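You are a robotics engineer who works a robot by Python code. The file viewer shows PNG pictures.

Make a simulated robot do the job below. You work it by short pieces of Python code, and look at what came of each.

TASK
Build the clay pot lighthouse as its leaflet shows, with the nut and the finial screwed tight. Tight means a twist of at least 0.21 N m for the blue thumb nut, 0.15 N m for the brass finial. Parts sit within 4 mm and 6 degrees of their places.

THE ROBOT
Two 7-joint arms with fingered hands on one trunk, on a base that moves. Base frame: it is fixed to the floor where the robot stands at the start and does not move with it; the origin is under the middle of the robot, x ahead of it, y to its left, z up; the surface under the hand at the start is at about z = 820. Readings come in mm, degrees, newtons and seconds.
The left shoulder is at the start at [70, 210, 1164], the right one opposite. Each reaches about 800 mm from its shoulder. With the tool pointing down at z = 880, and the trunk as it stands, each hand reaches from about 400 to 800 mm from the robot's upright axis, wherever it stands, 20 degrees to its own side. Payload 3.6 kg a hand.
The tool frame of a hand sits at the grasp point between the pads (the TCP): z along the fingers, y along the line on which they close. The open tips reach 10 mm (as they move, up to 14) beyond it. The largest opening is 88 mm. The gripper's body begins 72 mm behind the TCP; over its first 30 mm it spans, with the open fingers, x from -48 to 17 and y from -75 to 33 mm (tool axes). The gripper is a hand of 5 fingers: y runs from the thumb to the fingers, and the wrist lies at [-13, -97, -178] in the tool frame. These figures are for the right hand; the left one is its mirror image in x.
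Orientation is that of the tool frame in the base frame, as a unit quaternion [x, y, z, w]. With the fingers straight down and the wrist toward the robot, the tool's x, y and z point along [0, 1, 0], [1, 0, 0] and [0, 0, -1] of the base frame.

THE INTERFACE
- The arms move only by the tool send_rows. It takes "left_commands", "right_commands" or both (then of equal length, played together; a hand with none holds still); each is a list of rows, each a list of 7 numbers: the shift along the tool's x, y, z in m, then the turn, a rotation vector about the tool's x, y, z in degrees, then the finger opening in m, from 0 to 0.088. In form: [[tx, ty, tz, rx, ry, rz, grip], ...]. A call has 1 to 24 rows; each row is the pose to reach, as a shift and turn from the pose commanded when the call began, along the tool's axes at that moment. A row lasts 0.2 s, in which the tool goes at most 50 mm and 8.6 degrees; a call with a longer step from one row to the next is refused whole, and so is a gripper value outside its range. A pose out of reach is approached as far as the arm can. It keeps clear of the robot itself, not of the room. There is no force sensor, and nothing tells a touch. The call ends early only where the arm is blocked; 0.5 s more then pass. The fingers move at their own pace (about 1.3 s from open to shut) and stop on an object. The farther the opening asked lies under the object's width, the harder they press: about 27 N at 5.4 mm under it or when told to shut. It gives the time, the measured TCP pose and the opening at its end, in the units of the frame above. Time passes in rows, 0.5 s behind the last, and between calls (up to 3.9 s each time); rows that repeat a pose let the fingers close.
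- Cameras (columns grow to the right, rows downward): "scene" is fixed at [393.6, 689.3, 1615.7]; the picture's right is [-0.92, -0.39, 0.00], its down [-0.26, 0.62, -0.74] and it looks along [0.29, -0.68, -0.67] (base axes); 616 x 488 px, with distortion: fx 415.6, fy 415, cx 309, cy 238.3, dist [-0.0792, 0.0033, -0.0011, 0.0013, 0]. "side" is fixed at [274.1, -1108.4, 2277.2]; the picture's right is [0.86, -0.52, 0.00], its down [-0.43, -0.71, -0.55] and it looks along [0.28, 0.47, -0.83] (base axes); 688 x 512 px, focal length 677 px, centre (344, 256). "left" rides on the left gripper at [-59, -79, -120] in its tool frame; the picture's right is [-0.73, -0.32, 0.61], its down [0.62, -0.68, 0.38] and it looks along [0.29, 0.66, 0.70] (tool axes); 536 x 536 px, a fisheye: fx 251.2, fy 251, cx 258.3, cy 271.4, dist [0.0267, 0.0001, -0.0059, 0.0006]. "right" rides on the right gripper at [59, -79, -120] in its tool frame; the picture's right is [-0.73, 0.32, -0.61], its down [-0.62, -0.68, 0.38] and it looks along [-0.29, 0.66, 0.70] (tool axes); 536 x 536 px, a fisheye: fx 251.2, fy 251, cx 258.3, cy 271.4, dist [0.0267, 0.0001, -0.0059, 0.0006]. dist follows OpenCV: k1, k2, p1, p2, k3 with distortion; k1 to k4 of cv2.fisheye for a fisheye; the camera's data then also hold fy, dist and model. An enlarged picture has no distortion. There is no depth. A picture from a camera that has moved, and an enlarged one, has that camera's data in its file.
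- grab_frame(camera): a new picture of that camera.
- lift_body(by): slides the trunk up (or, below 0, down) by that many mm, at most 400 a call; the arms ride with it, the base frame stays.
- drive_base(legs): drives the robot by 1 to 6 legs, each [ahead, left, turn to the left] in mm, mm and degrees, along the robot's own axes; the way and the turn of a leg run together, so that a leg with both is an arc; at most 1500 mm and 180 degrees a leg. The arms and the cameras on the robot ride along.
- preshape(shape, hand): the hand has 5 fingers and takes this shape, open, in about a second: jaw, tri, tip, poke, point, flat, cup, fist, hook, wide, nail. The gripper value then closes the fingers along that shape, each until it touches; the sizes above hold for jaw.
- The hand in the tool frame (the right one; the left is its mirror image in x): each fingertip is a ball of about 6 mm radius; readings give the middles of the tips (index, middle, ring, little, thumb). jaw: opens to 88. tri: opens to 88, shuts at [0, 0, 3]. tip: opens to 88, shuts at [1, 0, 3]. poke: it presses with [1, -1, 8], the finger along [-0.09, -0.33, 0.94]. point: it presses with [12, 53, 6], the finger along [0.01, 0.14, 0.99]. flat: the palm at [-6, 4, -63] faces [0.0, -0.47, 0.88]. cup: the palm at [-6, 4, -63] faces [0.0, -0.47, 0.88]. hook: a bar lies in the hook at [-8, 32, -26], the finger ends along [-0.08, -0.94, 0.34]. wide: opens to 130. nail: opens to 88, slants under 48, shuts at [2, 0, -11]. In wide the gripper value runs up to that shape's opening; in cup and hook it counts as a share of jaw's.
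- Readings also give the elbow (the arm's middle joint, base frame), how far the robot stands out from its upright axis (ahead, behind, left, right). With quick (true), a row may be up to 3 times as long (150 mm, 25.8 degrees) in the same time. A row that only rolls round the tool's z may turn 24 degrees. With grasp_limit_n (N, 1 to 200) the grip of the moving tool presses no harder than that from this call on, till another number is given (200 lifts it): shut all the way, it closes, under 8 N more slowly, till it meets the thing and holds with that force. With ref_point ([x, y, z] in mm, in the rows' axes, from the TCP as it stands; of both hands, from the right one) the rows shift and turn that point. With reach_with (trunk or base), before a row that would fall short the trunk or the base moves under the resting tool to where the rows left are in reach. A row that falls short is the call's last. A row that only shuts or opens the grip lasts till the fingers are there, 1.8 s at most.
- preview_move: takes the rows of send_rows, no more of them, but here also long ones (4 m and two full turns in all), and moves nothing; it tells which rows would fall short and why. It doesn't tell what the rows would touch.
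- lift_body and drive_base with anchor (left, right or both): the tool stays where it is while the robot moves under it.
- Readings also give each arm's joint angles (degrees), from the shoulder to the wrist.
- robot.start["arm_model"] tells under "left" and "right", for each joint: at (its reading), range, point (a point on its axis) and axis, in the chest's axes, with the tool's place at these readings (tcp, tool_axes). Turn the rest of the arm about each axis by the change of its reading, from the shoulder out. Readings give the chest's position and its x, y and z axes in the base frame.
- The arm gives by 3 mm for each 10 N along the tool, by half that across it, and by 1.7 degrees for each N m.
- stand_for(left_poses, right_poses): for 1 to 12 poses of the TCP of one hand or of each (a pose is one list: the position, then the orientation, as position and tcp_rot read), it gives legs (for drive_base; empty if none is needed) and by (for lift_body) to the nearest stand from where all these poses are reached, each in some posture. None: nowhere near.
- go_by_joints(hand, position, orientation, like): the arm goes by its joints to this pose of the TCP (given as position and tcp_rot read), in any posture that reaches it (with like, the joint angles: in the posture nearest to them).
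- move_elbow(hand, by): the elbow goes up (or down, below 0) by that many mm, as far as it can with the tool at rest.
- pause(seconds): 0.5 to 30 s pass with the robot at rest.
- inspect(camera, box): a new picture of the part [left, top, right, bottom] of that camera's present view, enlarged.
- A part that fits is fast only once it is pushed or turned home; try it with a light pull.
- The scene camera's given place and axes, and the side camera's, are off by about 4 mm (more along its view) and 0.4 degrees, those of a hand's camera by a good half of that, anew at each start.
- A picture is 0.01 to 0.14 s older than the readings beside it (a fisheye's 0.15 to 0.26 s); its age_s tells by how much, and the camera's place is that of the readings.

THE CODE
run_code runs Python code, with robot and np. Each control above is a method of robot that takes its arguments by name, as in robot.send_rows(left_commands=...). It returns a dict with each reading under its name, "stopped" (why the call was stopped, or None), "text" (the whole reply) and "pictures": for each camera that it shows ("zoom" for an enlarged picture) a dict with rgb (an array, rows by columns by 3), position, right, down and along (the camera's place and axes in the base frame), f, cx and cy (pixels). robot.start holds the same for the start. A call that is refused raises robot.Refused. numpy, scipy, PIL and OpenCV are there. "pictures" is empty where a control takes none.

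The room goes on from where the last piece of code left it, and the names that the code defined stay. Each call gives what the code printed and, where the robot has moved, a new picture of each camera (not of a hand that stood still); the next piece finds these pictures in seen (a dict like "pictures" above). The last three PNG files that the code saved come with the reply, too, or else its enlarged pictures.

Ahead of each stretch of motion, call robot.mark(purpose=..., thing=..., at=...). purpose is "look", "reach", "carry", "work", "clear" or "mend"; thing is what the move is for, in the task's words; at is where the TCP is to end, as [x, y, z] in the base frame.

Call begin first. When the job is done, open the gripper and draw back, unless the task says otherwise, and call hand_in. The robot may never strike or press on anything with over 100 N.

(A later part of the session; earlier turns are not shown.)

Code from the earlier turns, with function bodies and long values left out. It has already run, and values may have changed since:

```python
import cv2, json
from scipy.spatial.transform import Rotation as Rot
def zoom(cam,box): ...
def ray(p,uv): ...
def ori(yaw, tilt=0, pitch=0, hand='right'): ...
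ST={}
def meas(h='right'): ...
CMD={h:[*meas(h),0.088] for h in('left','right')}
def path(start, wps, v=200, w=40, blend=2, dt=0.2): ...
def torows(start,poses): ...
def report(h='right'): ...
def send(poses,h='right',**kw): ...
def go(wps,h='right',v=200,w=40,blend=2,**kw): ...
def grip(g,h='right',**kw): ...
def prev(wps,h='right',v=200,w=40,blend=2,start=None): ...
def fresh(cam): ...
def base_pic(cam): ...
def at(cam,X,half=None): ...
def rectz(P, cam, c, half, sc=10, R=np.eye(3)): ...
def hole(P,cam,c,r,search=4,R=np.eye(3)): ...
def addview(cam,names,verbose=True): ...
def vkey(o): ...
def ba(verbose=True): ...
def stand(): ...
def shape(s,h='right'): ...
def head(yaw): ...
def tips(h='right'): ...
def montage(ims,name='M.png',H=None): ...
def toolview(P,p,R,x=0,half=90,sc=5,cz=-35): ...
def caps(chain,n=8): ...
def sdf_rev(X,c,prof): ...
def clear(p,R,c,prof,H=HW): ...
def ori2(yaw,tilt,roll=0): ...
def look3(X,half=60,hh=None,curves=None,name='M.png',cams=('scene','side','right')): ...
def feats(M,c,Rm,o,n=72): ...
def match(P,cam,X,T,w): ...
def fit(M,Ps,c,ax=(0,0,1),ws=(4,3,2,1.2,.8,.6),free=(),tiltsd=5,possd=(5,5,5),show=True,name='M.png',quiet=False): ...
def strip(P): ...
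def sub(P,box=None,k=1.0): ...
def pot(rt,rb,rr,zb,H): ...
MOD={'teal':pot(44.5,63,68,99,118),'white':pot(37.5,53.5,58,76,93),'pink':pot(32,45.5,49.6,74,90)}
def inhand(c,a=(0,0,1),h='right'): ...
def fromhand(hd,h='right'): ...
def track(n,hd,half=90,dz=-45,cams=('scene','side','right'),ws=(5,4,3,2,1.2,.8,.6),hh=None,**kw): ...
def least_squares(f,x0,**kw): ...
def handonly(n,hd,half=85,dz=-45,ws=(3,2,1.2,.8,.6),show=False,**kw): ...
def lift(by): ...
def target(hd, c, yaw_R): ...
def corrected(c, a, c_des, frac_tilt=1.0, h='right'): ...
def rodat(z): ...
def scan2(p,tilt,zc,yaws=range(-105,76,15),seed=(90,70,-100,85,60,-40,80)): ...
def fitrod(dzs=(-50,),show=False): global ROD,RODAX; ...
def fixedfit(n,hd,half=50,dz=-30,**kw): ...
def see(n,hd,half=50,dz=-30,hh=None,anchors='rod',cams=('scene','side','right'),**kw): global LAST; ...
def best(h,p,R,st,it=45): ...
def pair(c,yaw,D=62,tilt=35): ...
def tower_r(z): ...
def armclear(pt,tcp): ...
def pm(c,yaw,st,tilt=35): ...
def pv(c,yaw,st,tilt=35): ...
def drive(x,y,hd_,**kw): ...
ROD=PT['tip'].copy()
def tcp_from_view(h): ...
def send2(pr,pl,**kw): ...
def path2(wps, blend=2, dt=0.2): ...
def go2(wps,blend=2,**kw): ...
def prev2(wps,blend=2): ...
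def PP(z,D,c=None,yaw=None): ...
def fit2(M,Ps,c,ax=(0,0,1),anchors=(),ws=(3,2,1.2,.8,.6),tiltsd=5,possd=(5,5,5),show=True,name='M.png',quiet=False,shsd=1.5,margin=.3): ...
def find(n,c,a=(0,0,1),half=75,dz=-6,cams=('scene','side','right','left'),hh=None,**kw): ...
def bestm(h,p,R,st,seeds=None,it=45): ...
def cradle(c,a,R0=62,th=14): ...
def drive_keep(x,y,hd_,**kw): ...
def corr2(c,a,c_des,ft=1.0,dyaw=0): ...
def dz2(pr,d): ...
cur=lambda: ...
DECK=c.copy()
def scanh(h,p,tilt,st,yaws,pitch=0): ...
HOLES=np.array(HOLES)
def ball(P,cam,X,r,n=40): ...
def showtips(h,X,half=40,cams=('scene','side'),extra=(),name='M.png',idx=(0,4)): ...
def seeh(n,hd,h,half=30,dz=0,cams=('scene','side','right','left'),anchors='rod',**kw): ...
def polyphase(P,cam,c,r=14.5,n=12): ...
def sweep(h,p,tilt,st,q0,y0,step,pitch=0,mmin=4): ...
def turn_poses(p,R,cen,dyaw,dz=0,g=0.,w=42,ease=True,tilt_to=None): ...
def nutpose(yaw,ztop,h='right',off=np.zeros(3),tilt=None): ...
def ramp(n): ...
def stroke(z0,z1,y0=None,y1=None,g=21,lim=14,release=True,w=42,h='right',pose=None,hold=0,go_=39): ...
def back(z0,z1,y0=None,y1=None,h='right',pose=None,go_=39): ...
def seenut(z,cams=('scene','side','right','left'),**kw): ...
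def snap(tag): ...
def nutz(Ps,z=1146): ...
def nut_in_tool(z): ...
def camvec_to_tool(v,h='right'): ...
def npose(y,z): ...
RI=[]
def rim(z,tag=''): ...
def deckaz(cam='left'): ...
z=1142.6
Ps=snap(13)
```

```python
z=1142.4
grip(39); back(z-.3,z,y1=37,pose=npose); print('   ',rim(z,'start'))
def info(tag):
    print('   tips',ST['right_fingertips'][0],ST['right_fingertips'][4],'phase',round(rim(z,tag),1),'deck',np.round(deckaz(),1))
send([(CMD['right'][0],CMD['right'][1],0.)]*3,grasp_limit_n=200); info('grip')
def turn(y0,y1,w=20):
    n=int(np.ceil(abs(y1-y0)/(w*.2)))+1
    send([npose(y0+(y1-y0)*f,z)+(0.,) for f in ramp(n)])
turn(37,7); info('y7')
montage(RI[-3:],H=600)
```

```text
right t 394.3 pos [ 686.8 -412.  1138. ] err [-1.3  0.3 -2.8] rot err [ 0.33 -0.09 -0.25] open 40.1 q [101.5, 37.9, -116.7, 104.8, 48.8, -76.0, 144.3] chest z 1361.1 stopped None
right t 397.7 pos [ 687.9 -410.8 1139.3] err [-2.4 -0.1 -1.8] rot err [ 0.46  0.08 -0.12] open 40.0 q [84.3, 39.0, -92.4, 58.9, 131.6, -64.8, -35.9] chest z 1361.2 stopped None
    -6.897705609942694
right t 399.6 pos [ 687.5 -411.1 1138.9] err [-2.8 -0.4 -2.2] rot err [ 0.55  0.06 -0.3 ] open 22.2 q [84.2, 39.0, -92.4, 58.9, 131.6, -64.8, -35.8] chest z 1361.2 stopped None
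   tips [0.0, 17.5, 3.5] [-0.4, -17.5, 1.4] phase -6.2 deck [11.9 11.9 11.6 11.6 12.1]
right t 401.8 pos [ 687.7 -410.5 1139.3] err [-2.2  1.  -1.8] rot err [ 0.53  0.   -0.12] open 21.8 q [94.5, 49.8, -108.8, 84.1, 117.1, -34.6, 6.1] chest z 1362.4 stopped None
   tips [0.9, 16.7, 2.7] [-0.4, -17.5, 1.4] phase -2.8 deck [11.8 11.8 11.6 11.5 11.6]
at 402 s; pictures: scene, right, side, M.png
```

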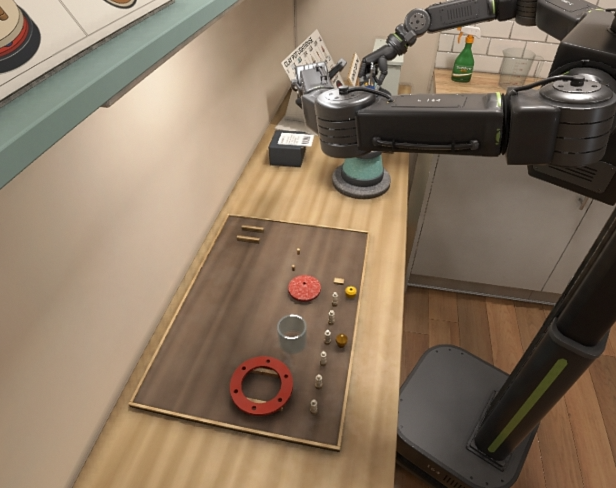

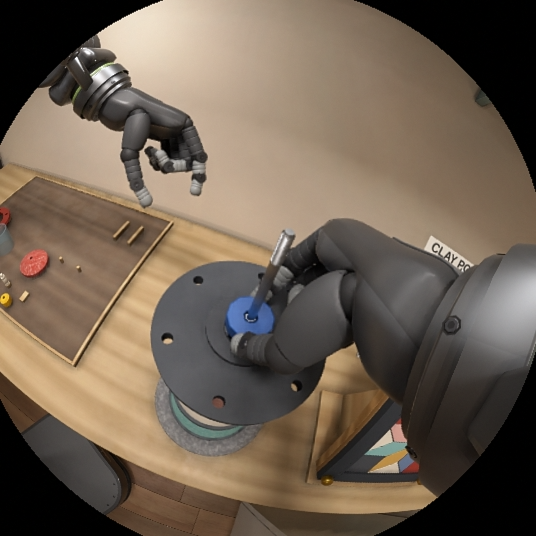

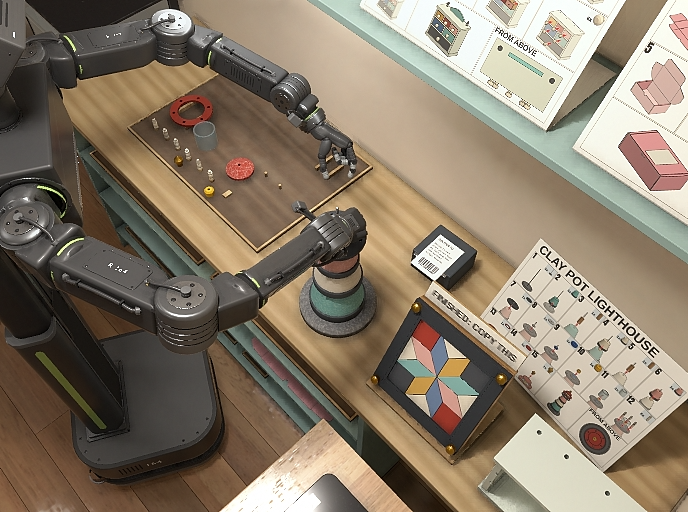

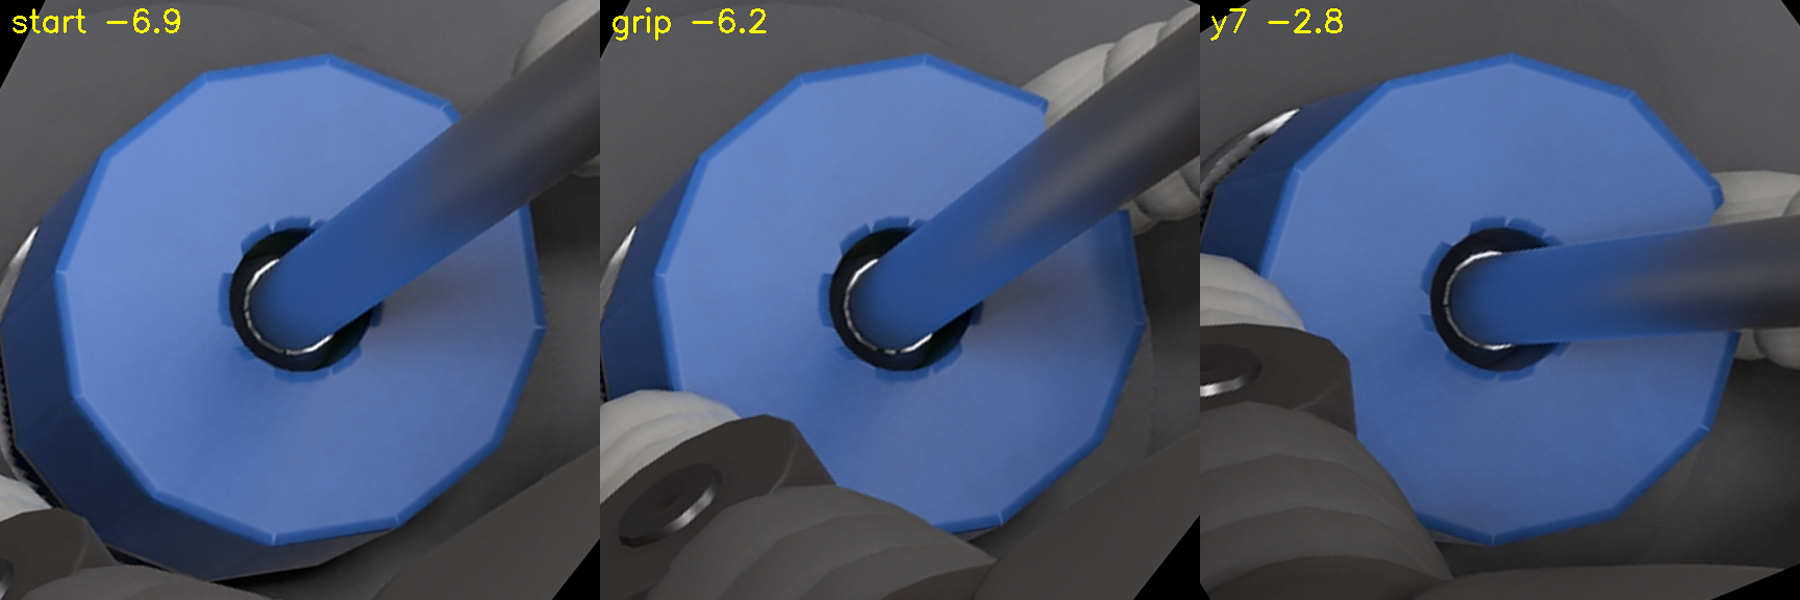

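```python
turn(7,-23); info('y-23')
montage(RI[-3:],H=600)
```

```text
right t 404.0 pos [ 685.9 -411.3 1140. ] err [-3.3  0.8 -1.1] rot err [0.11 0.14 0.06] open 21.7 q [103.6, 50.8, -119.8, 100.8, 62.3, -33.3, 85.2] chest z 1360.1 stopped None
   tips [0.9, 16.7, 2.7] [-1.1, -18.2, 2.0] phase 0.2 deck [11.9 11.9 11.6 11.5 11.7]
at 404 s; pictures: scene, right, side, M.png
```

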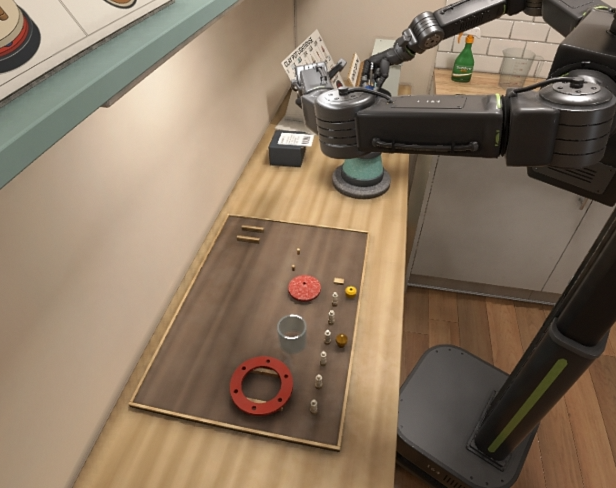

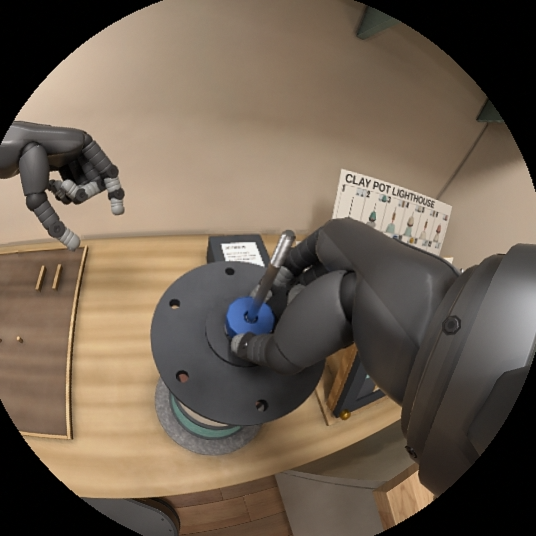

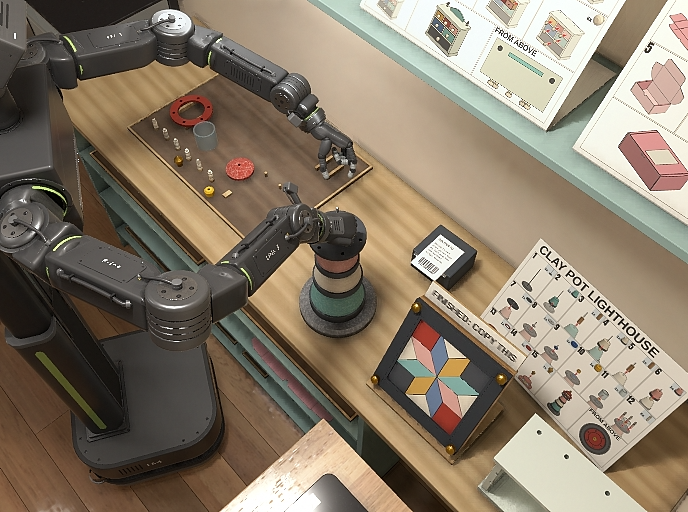

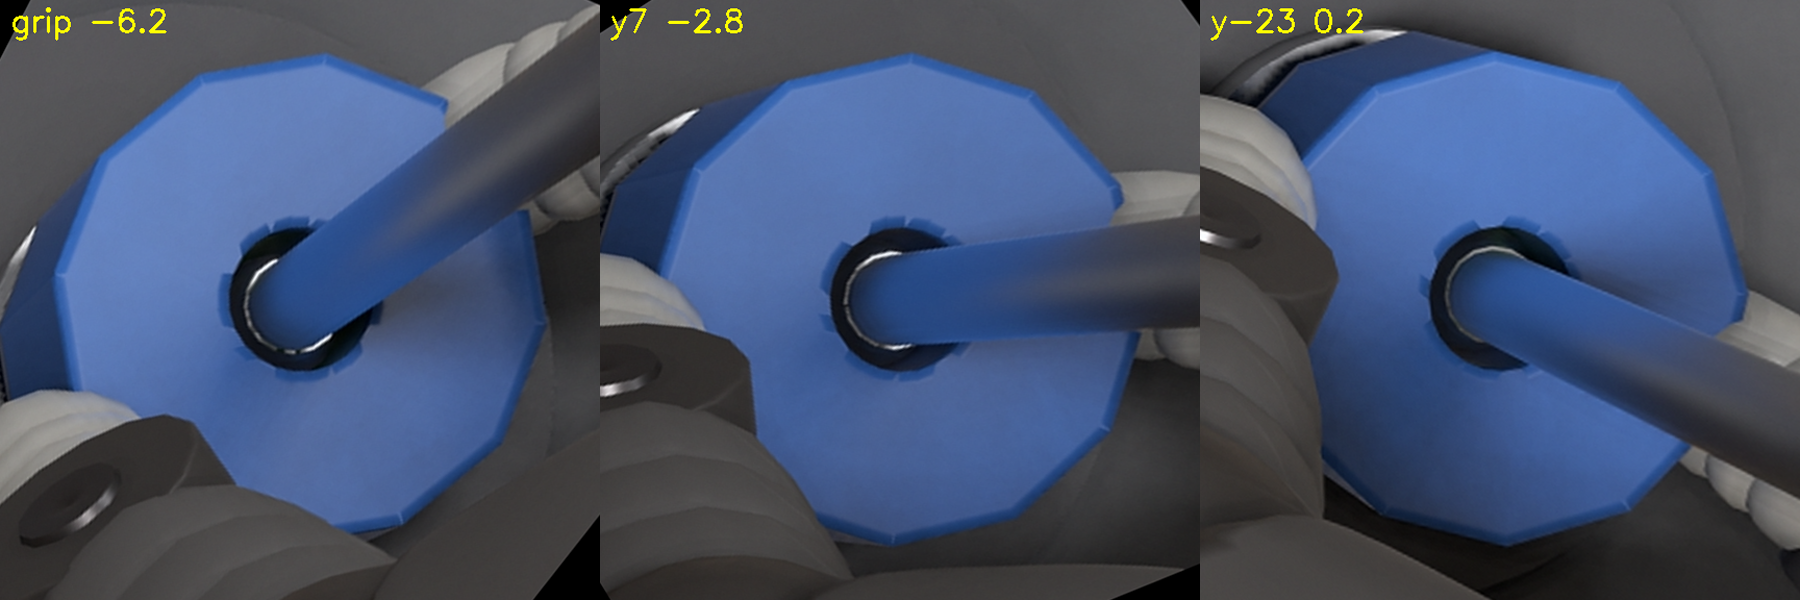

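```python
turn(-23,-53); info('y-53')
montage(RI[-3:],H=600)
```

```text
right t 406.2 pos [ 685.5 -410.9 1140.3] err [-3.   1.4 -0.8] rot err [ 0.57 -0.06  0.52] open 21.6 q [99.8, 46.2, -114.2, 107.0, 45.1, -60.9, 125.0] chest z 1359.4 stopped None
   tips [0.9, 16.7, 2.7] [-0.9, -17.8, 1.7] phase 4.6 deck [11.9 11.7 11.4 11.4 11.8]
at 406 s; pictures: scene, right, side, M.png
```

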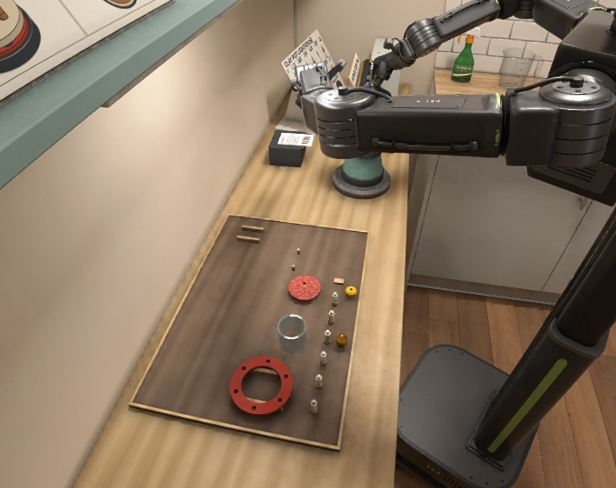

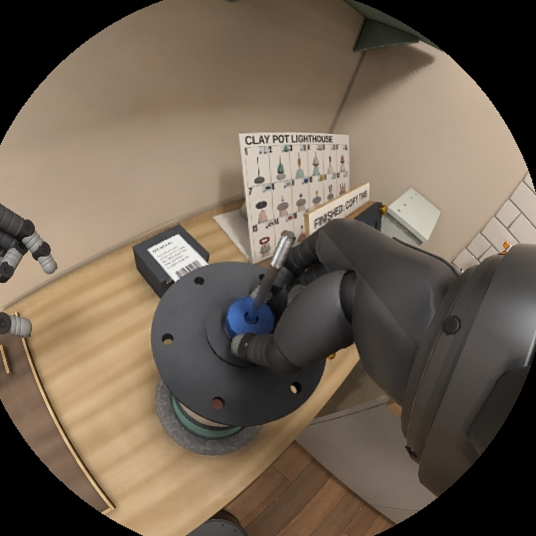

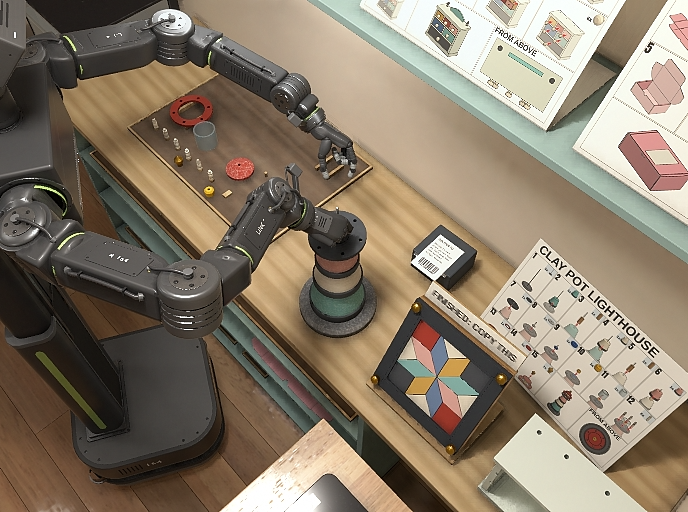

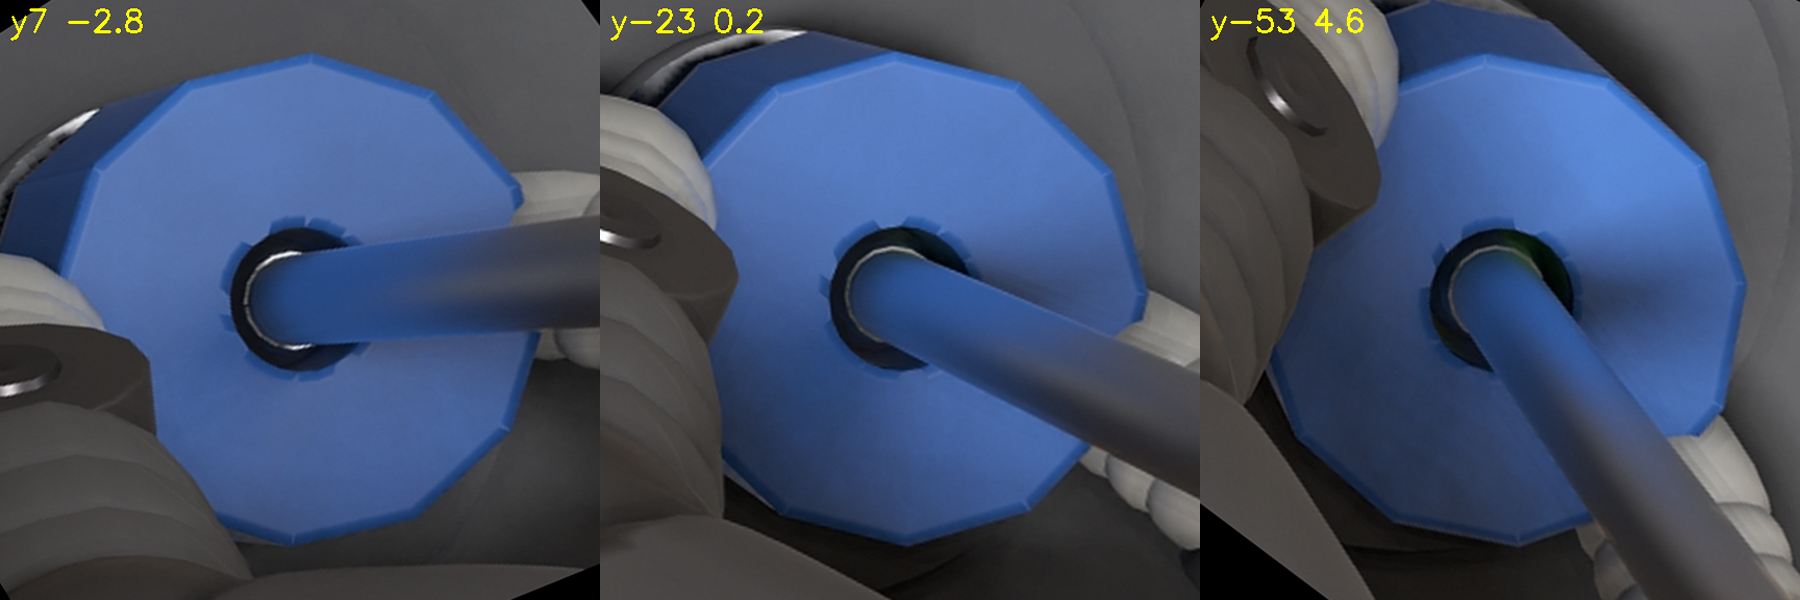

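```python
turn(-53,-72); info('y-72')
montage(RI[-3:],H=600)
G0=[robot.grab_frame(camera='right')['pictures']['right'] for i in range(1)]
```

```text
right t 408.0 pos [ 684.2 -411.5 1139.2] err [-3.9  0.8 -1.9] rot err [0.42 0.26 0.14] open 20.6 q [100.3, 38.6, -115.1, 104.7, 48.5, -76.4, 142.9] chest z 1361.9 stopped None
   tips [0.4, 16.1, 2.8] [-0.1, -18.8, 2.3] phase -8.6 deck [14.2 17.7]
at 408 s; pictures: scene, right, side, M.png
```

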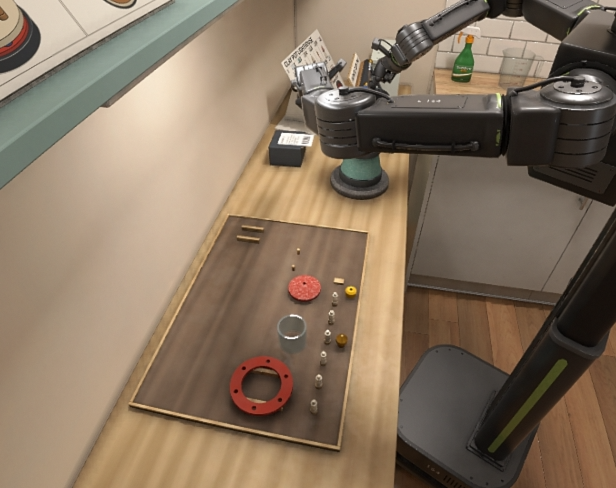

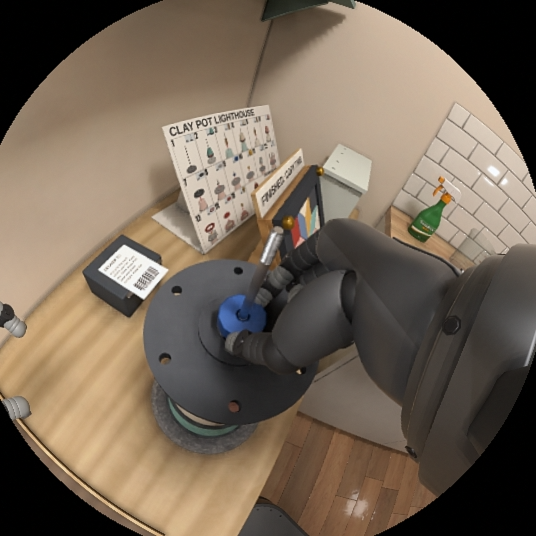

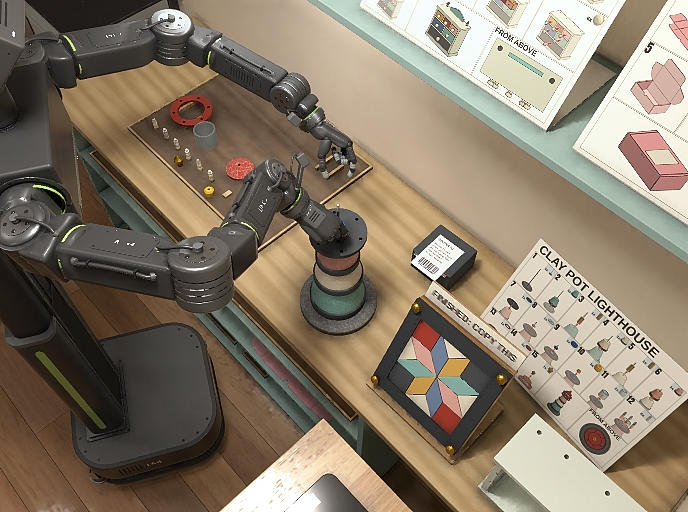

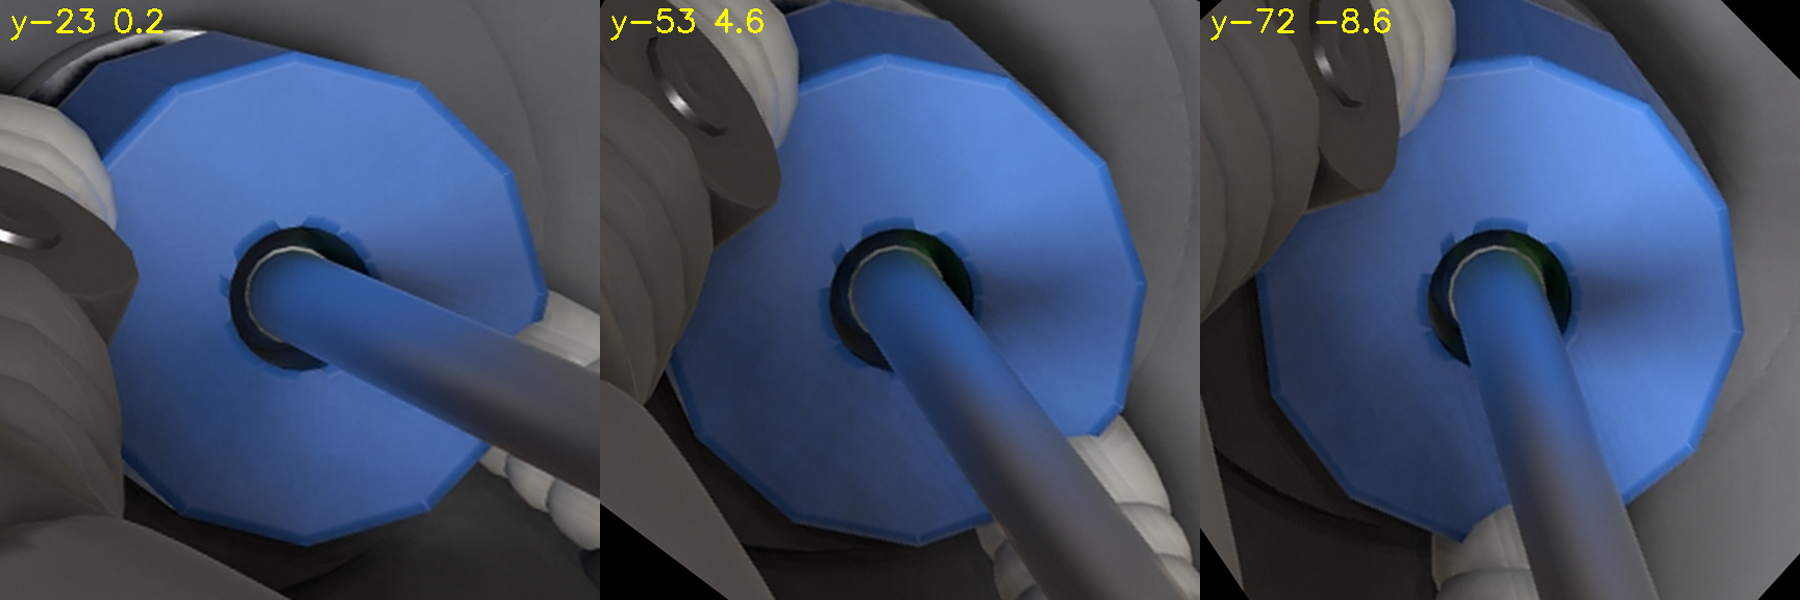

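```python
def bgshots():
    return [zoom('right',b) for b in ([160,100,280,220],[385,130,505,250],[80,215,170,305],[280,400,390,510])]
G1=bgshots(); GL1=at('left',rodat(1137),60)
grip(44)
G2=bgshots(); GL2=at('left',rodat(1137),60)
def shiftpx(a,b):
    f=lambda P:cv2.GaussianBlur(cv2.cvtColor(P['rgb'],cv2.COLOR_RGB2GRAY).astype(np.float32),(0,0),1.2)
    A_,B_=f(a),f(b); pts=cv2.goodFeaturesToTrack(A_,80,0.05,12,blockSize=9)
    p2,s_,e_=cv2.calcOpticalFlowPyrLK(A_.astype(np.uint8),B_.astype(np.uint8),pts,None,winSize=(31,31),maxLevel=2); ok=s_[:,0]==1
    return pts[ok,0],p2[ok,0]
def camrot(GA,GB):
    V1=[];V2=[]
    for a,b in zip(GA,GB):
        p1,p2=shiftpx(a,b); print(len(p1),np.median(p2-p1,0).round(2),'f',round(a['f']))
        for u,v in zip(p1,p2): V1.append(ray(a,u)[1]); V2.append(ray(a,v)[1])
    V1=np.array(V1);V2=np.array(V2)
    s=least_squares(lambda x:(Rot.from_rotvec(x).apply(V2)-V1).ravel(),np.zeros(3),loss='cauchy',f_scale=5e-4)
    return np.degrees(s.x),np.median(np.abs(s.fun))*57.3
print(camrot(G1,G2))
montage([GL1['rgb'],GL2['rgb']],H=700,name='S.png')
ROD0=ROD.copy(); DECK0=DECK.copy()
c,a=find('deck',DECK+[4,1,0],(0,0,1),half=80,cams=('side','right','left'),ws=(5,4,3,2,1.2,.8,.6)); print(c-DECK0)
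```

```text
right t 410.2 pos [ 685.9 -412.2 1140.2] err [-2.2  0.1 -0.9] rot err [ 0.62  0.07 -0.06] open 43.5 q [100.4, 38.5, -114.9, 104.7, 48.6, -76.6, 143.2] chest z 1361.0 stopped None
80 [-4.47  1.5 ] f 834
68 [-1.14 -1.88] f 453
76 [-3.62  6.94] f 1082
34 [ 2.04 -1.84] f 531
(array([ 0.00126771, -0.23713681, -0.32583704]), np.float64(0.03144637613384036))
fit [ 691.95 -405.1  1125.25] tilt [0.04 0.03] camshift [ 0.8 -0.1  0.1 -1.7  0.4  1.7] inl [('si', 141, 212), ('ri', 130, 190), ('le', 174, 233)]
[4.57365114 4.51011615 0.08171794]
at 410 s; pictures: scene, right, side, S.png, M.png
```

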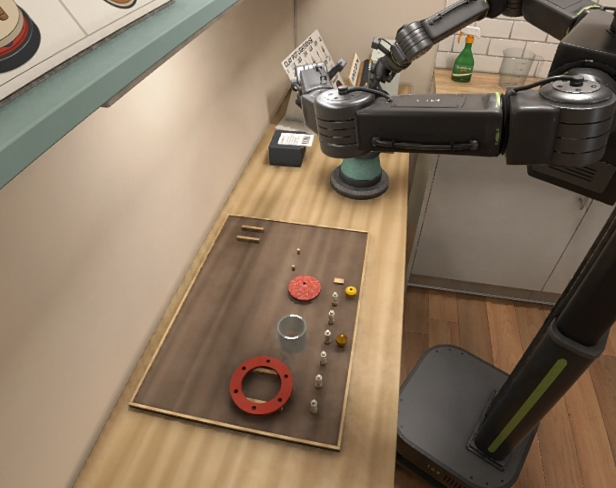

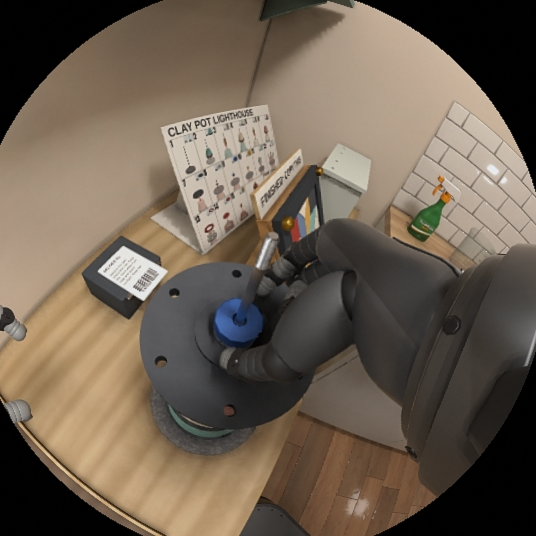

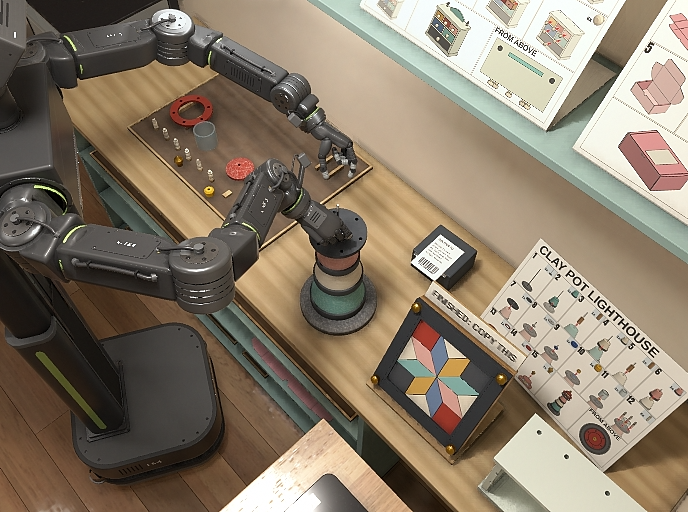

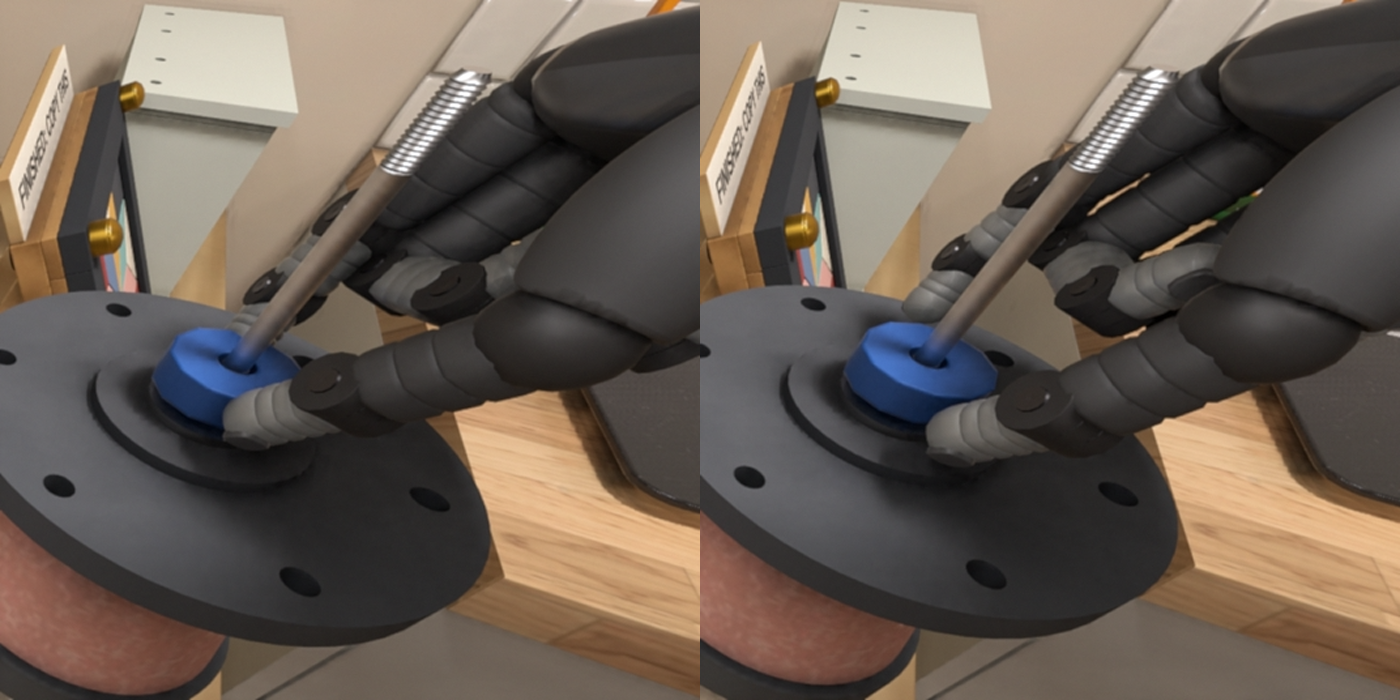

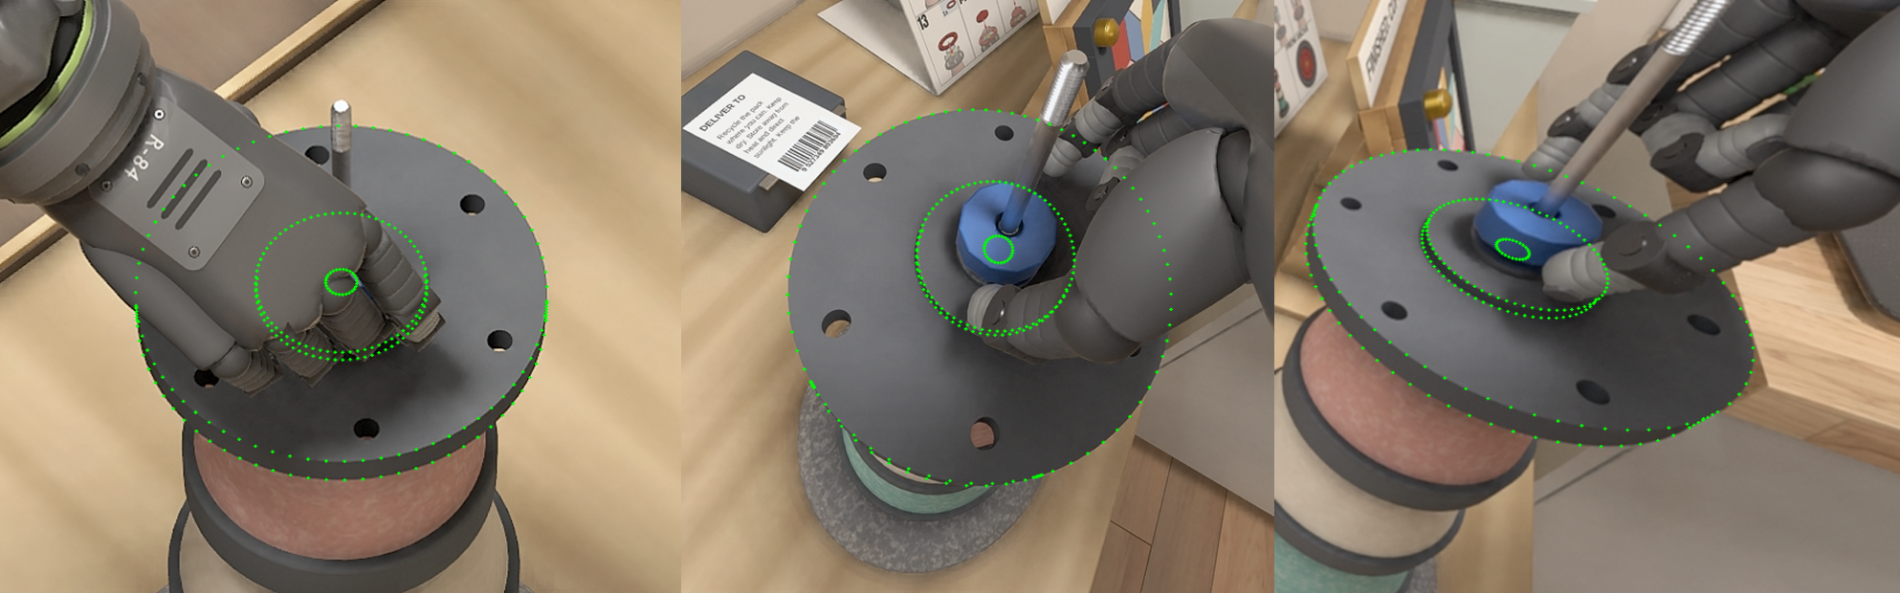

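```python
def cam6(GA,GB,dep):
    V1=[];V2=[];D=[]
    for a,b,d in zip(GA,GB,dep):
        p1,p2=shiftpx(a,b)
        for u,v in zip(p1,p2):
            o,v1=ray(a,u); V1.append(v1); V2.append(ray(a,v)[1]); D.append(d(o,v1) if callable(d) else d)
    V1=np.array(V1);V2=np.array(V2);D=np.array(D)
    def res(x):
        X=V1*D[:,None]-x[3:]; X/=np.linalg.norm(X,axis=1)[:,None]; return (Rot.from_rotvec(x[:3]).apply(V2)-X).ravel()
    s=least_squares(res,np.zeros(6),loss='cauchy',f_scale=3e-4,x_scale=[1e-3]*3+[1]*3)
    o=ray(GA[0],(0,0))[0]; dt=s.x[3:]+np.cross(s.x[:3],meas('right')[0]-o)
    return np.degrees(s.x[:3]).round(3),dt.round(2),round(np.median(np.abs(s.fun))*57.3,4)
plz=lambda z:(lambda o,v:(z-o[2])/v[2])
print(cam6(G1,G2,[530,1000,plz(860),plz(0)]))
montage([g['rgb'] for g in G2],H=470,name='S.png')
ROD=ROD0+(c-DECK0)*[1,1,0]; DECK=c.copy()
Ps=[at(cam,ROD+[0,0,-25],35) for cam in('scene','side','right','left')]
c_,a_,_=fit2(MOD['rod'],Ps,ROD,tiltsd=.02,possd=(2,2,2),ws=(2,1.2,.8,.6))
```

```text
(array([ 0.097, -0.053, -0.338]), array([ 1.9 , -1.85,  0.18]), np.float64(0.0048))
fit [ 691.91 -405.48 1211.75] tilt [0. 0.] camshift [ 0.8  0.2  0.2 -1.8 -0.2 -0.3] inl [('sc', 76, 150), ('si', 90, 148), ('ri', 112, 143), ('le', 91, 115)]
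at 410 s; pictures: S.png, M.png
```

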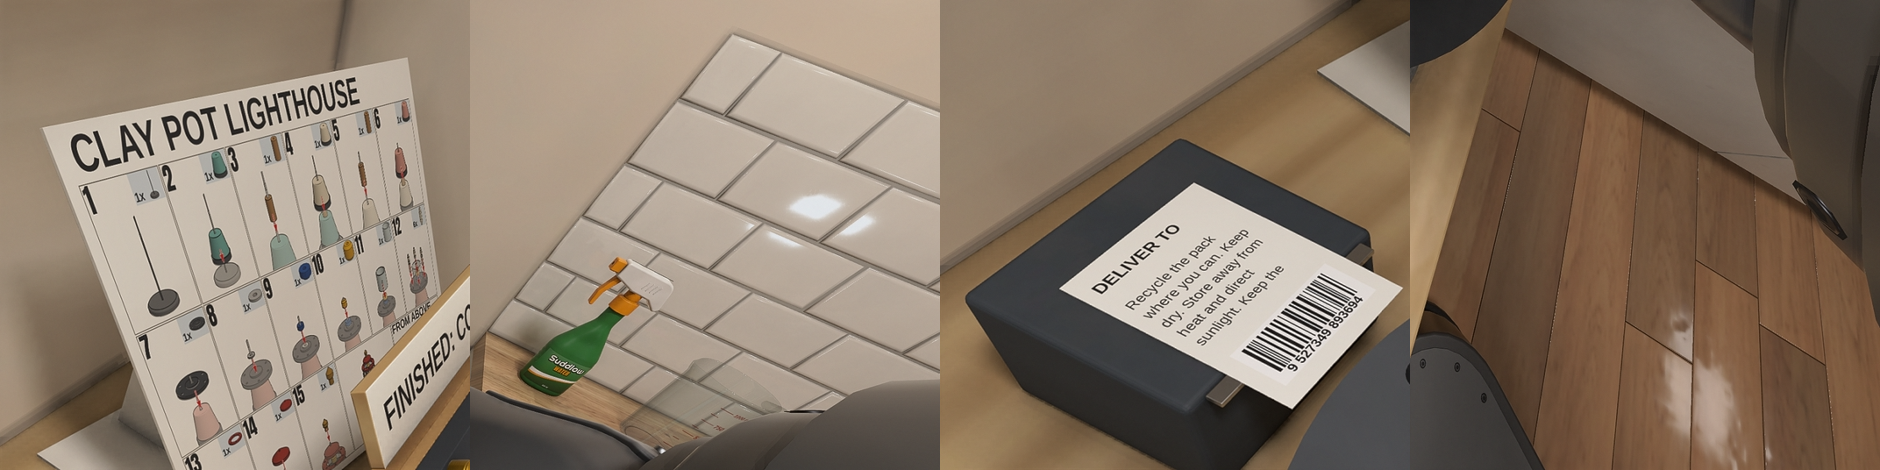

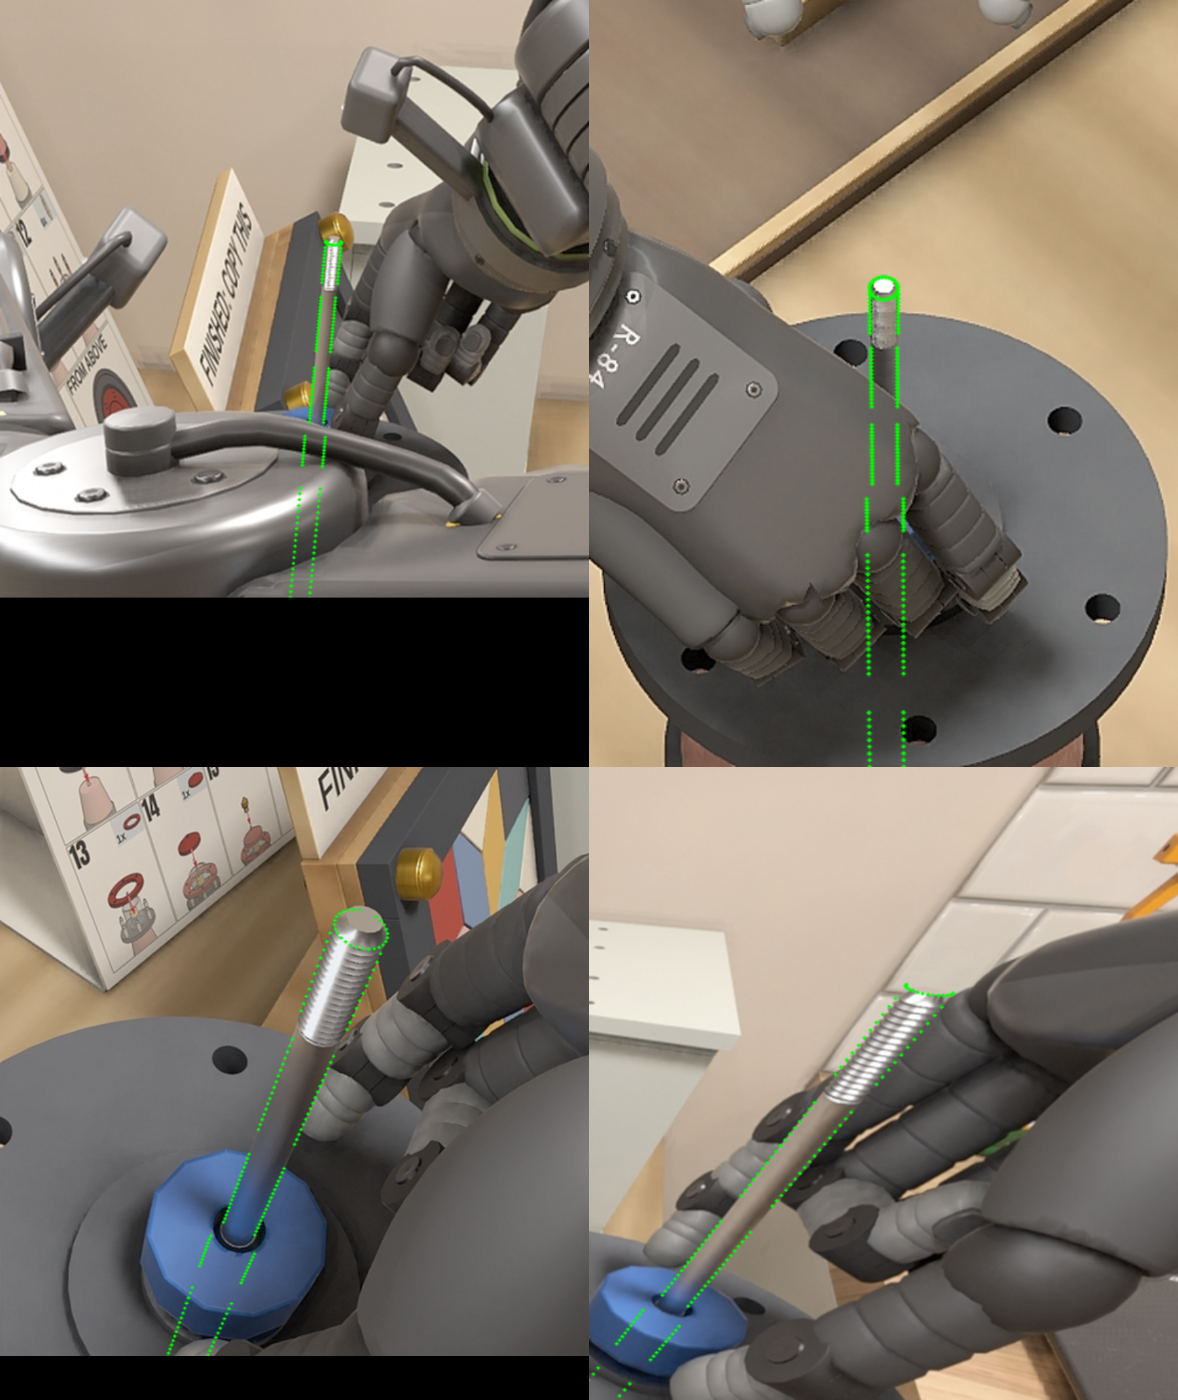

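```python
ROD=np.array([691.9,-405.4,1211.7])
def npose(y,z): 
    p,R=nutpose(y,z,off=np.array([np.interp(y,[-72,38],[2.3,1.7]),np.interp(y,[-72,38],[-0.7,0.0]),1.4])); return p+head(y)*0.8,R
YL=-25; RL=ori(YL,38,hand='left'); OFFL=np.array([0.4,2.3,1.3])
def presspose(zt): return rodat(zt)+head(YL)*42-RL@np.array([0,-0.7,2.8])+OFFL,RL
z=1142.2
robot.mark(purpose='reach',thing='black deck',at=[float(x) for x in presspose(1128)[0]])
n=16; f=ramp(n); p0=CMD['right'][0]-npose(-72,z)[0]
pr=[(npose(-72+108*x,z)[0]+p0*max(0,1-(i+1)/3),npose(-72+108*x,z)[1],.042) for i,x in enumerate(f)]
pl=path(CMD['left'],[(presspose(1150)[0]+head(YL)*25,RL,40,70),(presspose(1133)[0],RL,40,35)],blend=2)
pl=[tuple(CMD['left'])]*5+pl; 
while len(pr)<len(pl): pr.append(pr[-1])
while len(pl)<len(pr): pl.append(pl[-1])
print(len(pr)); send2(pr,pl)
v,ph=nut_in_tool(z); print(camvec_to_tool(v).round(1),ph,tips('left')[[0,4]]-rodat(1121.2))
showtips('left',rodat(1128)+head(YL)*30,55,('side','left','right'))
```

```text
18
right t 415.1 pos [ 692.1 -404.  1140.7] err [-2.3  1.3 -0.4] rot err [ 0.21  0.09 -0.3 ] open 43.1 q [85.6, 38.5, -94.5, 59.6, 132.3, -62.9, -34.2] chest z 1360.9 stopped None
left t 415.1 pos [ 711.3 -366.  1135.8] err [-0.1 -2.2 -0.7] rot err [ 0.18 -0.16 -0.18] open 40.4 q [82.9, 11.7, -96.2, 72.7, 66.8, -31.6, 76.0] chest z 1360.9 stopped None
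[-0.1 -1.5  2.4] (np.float64(-11.126965222542736), np.float64(0.08478650295797782)) [[42.06700011 26.9650995  11.57669794]
 [-5.92879136 49.6846963  12.66936531]]
at 415 s; pictures: scene, right, left, side, M.png
```

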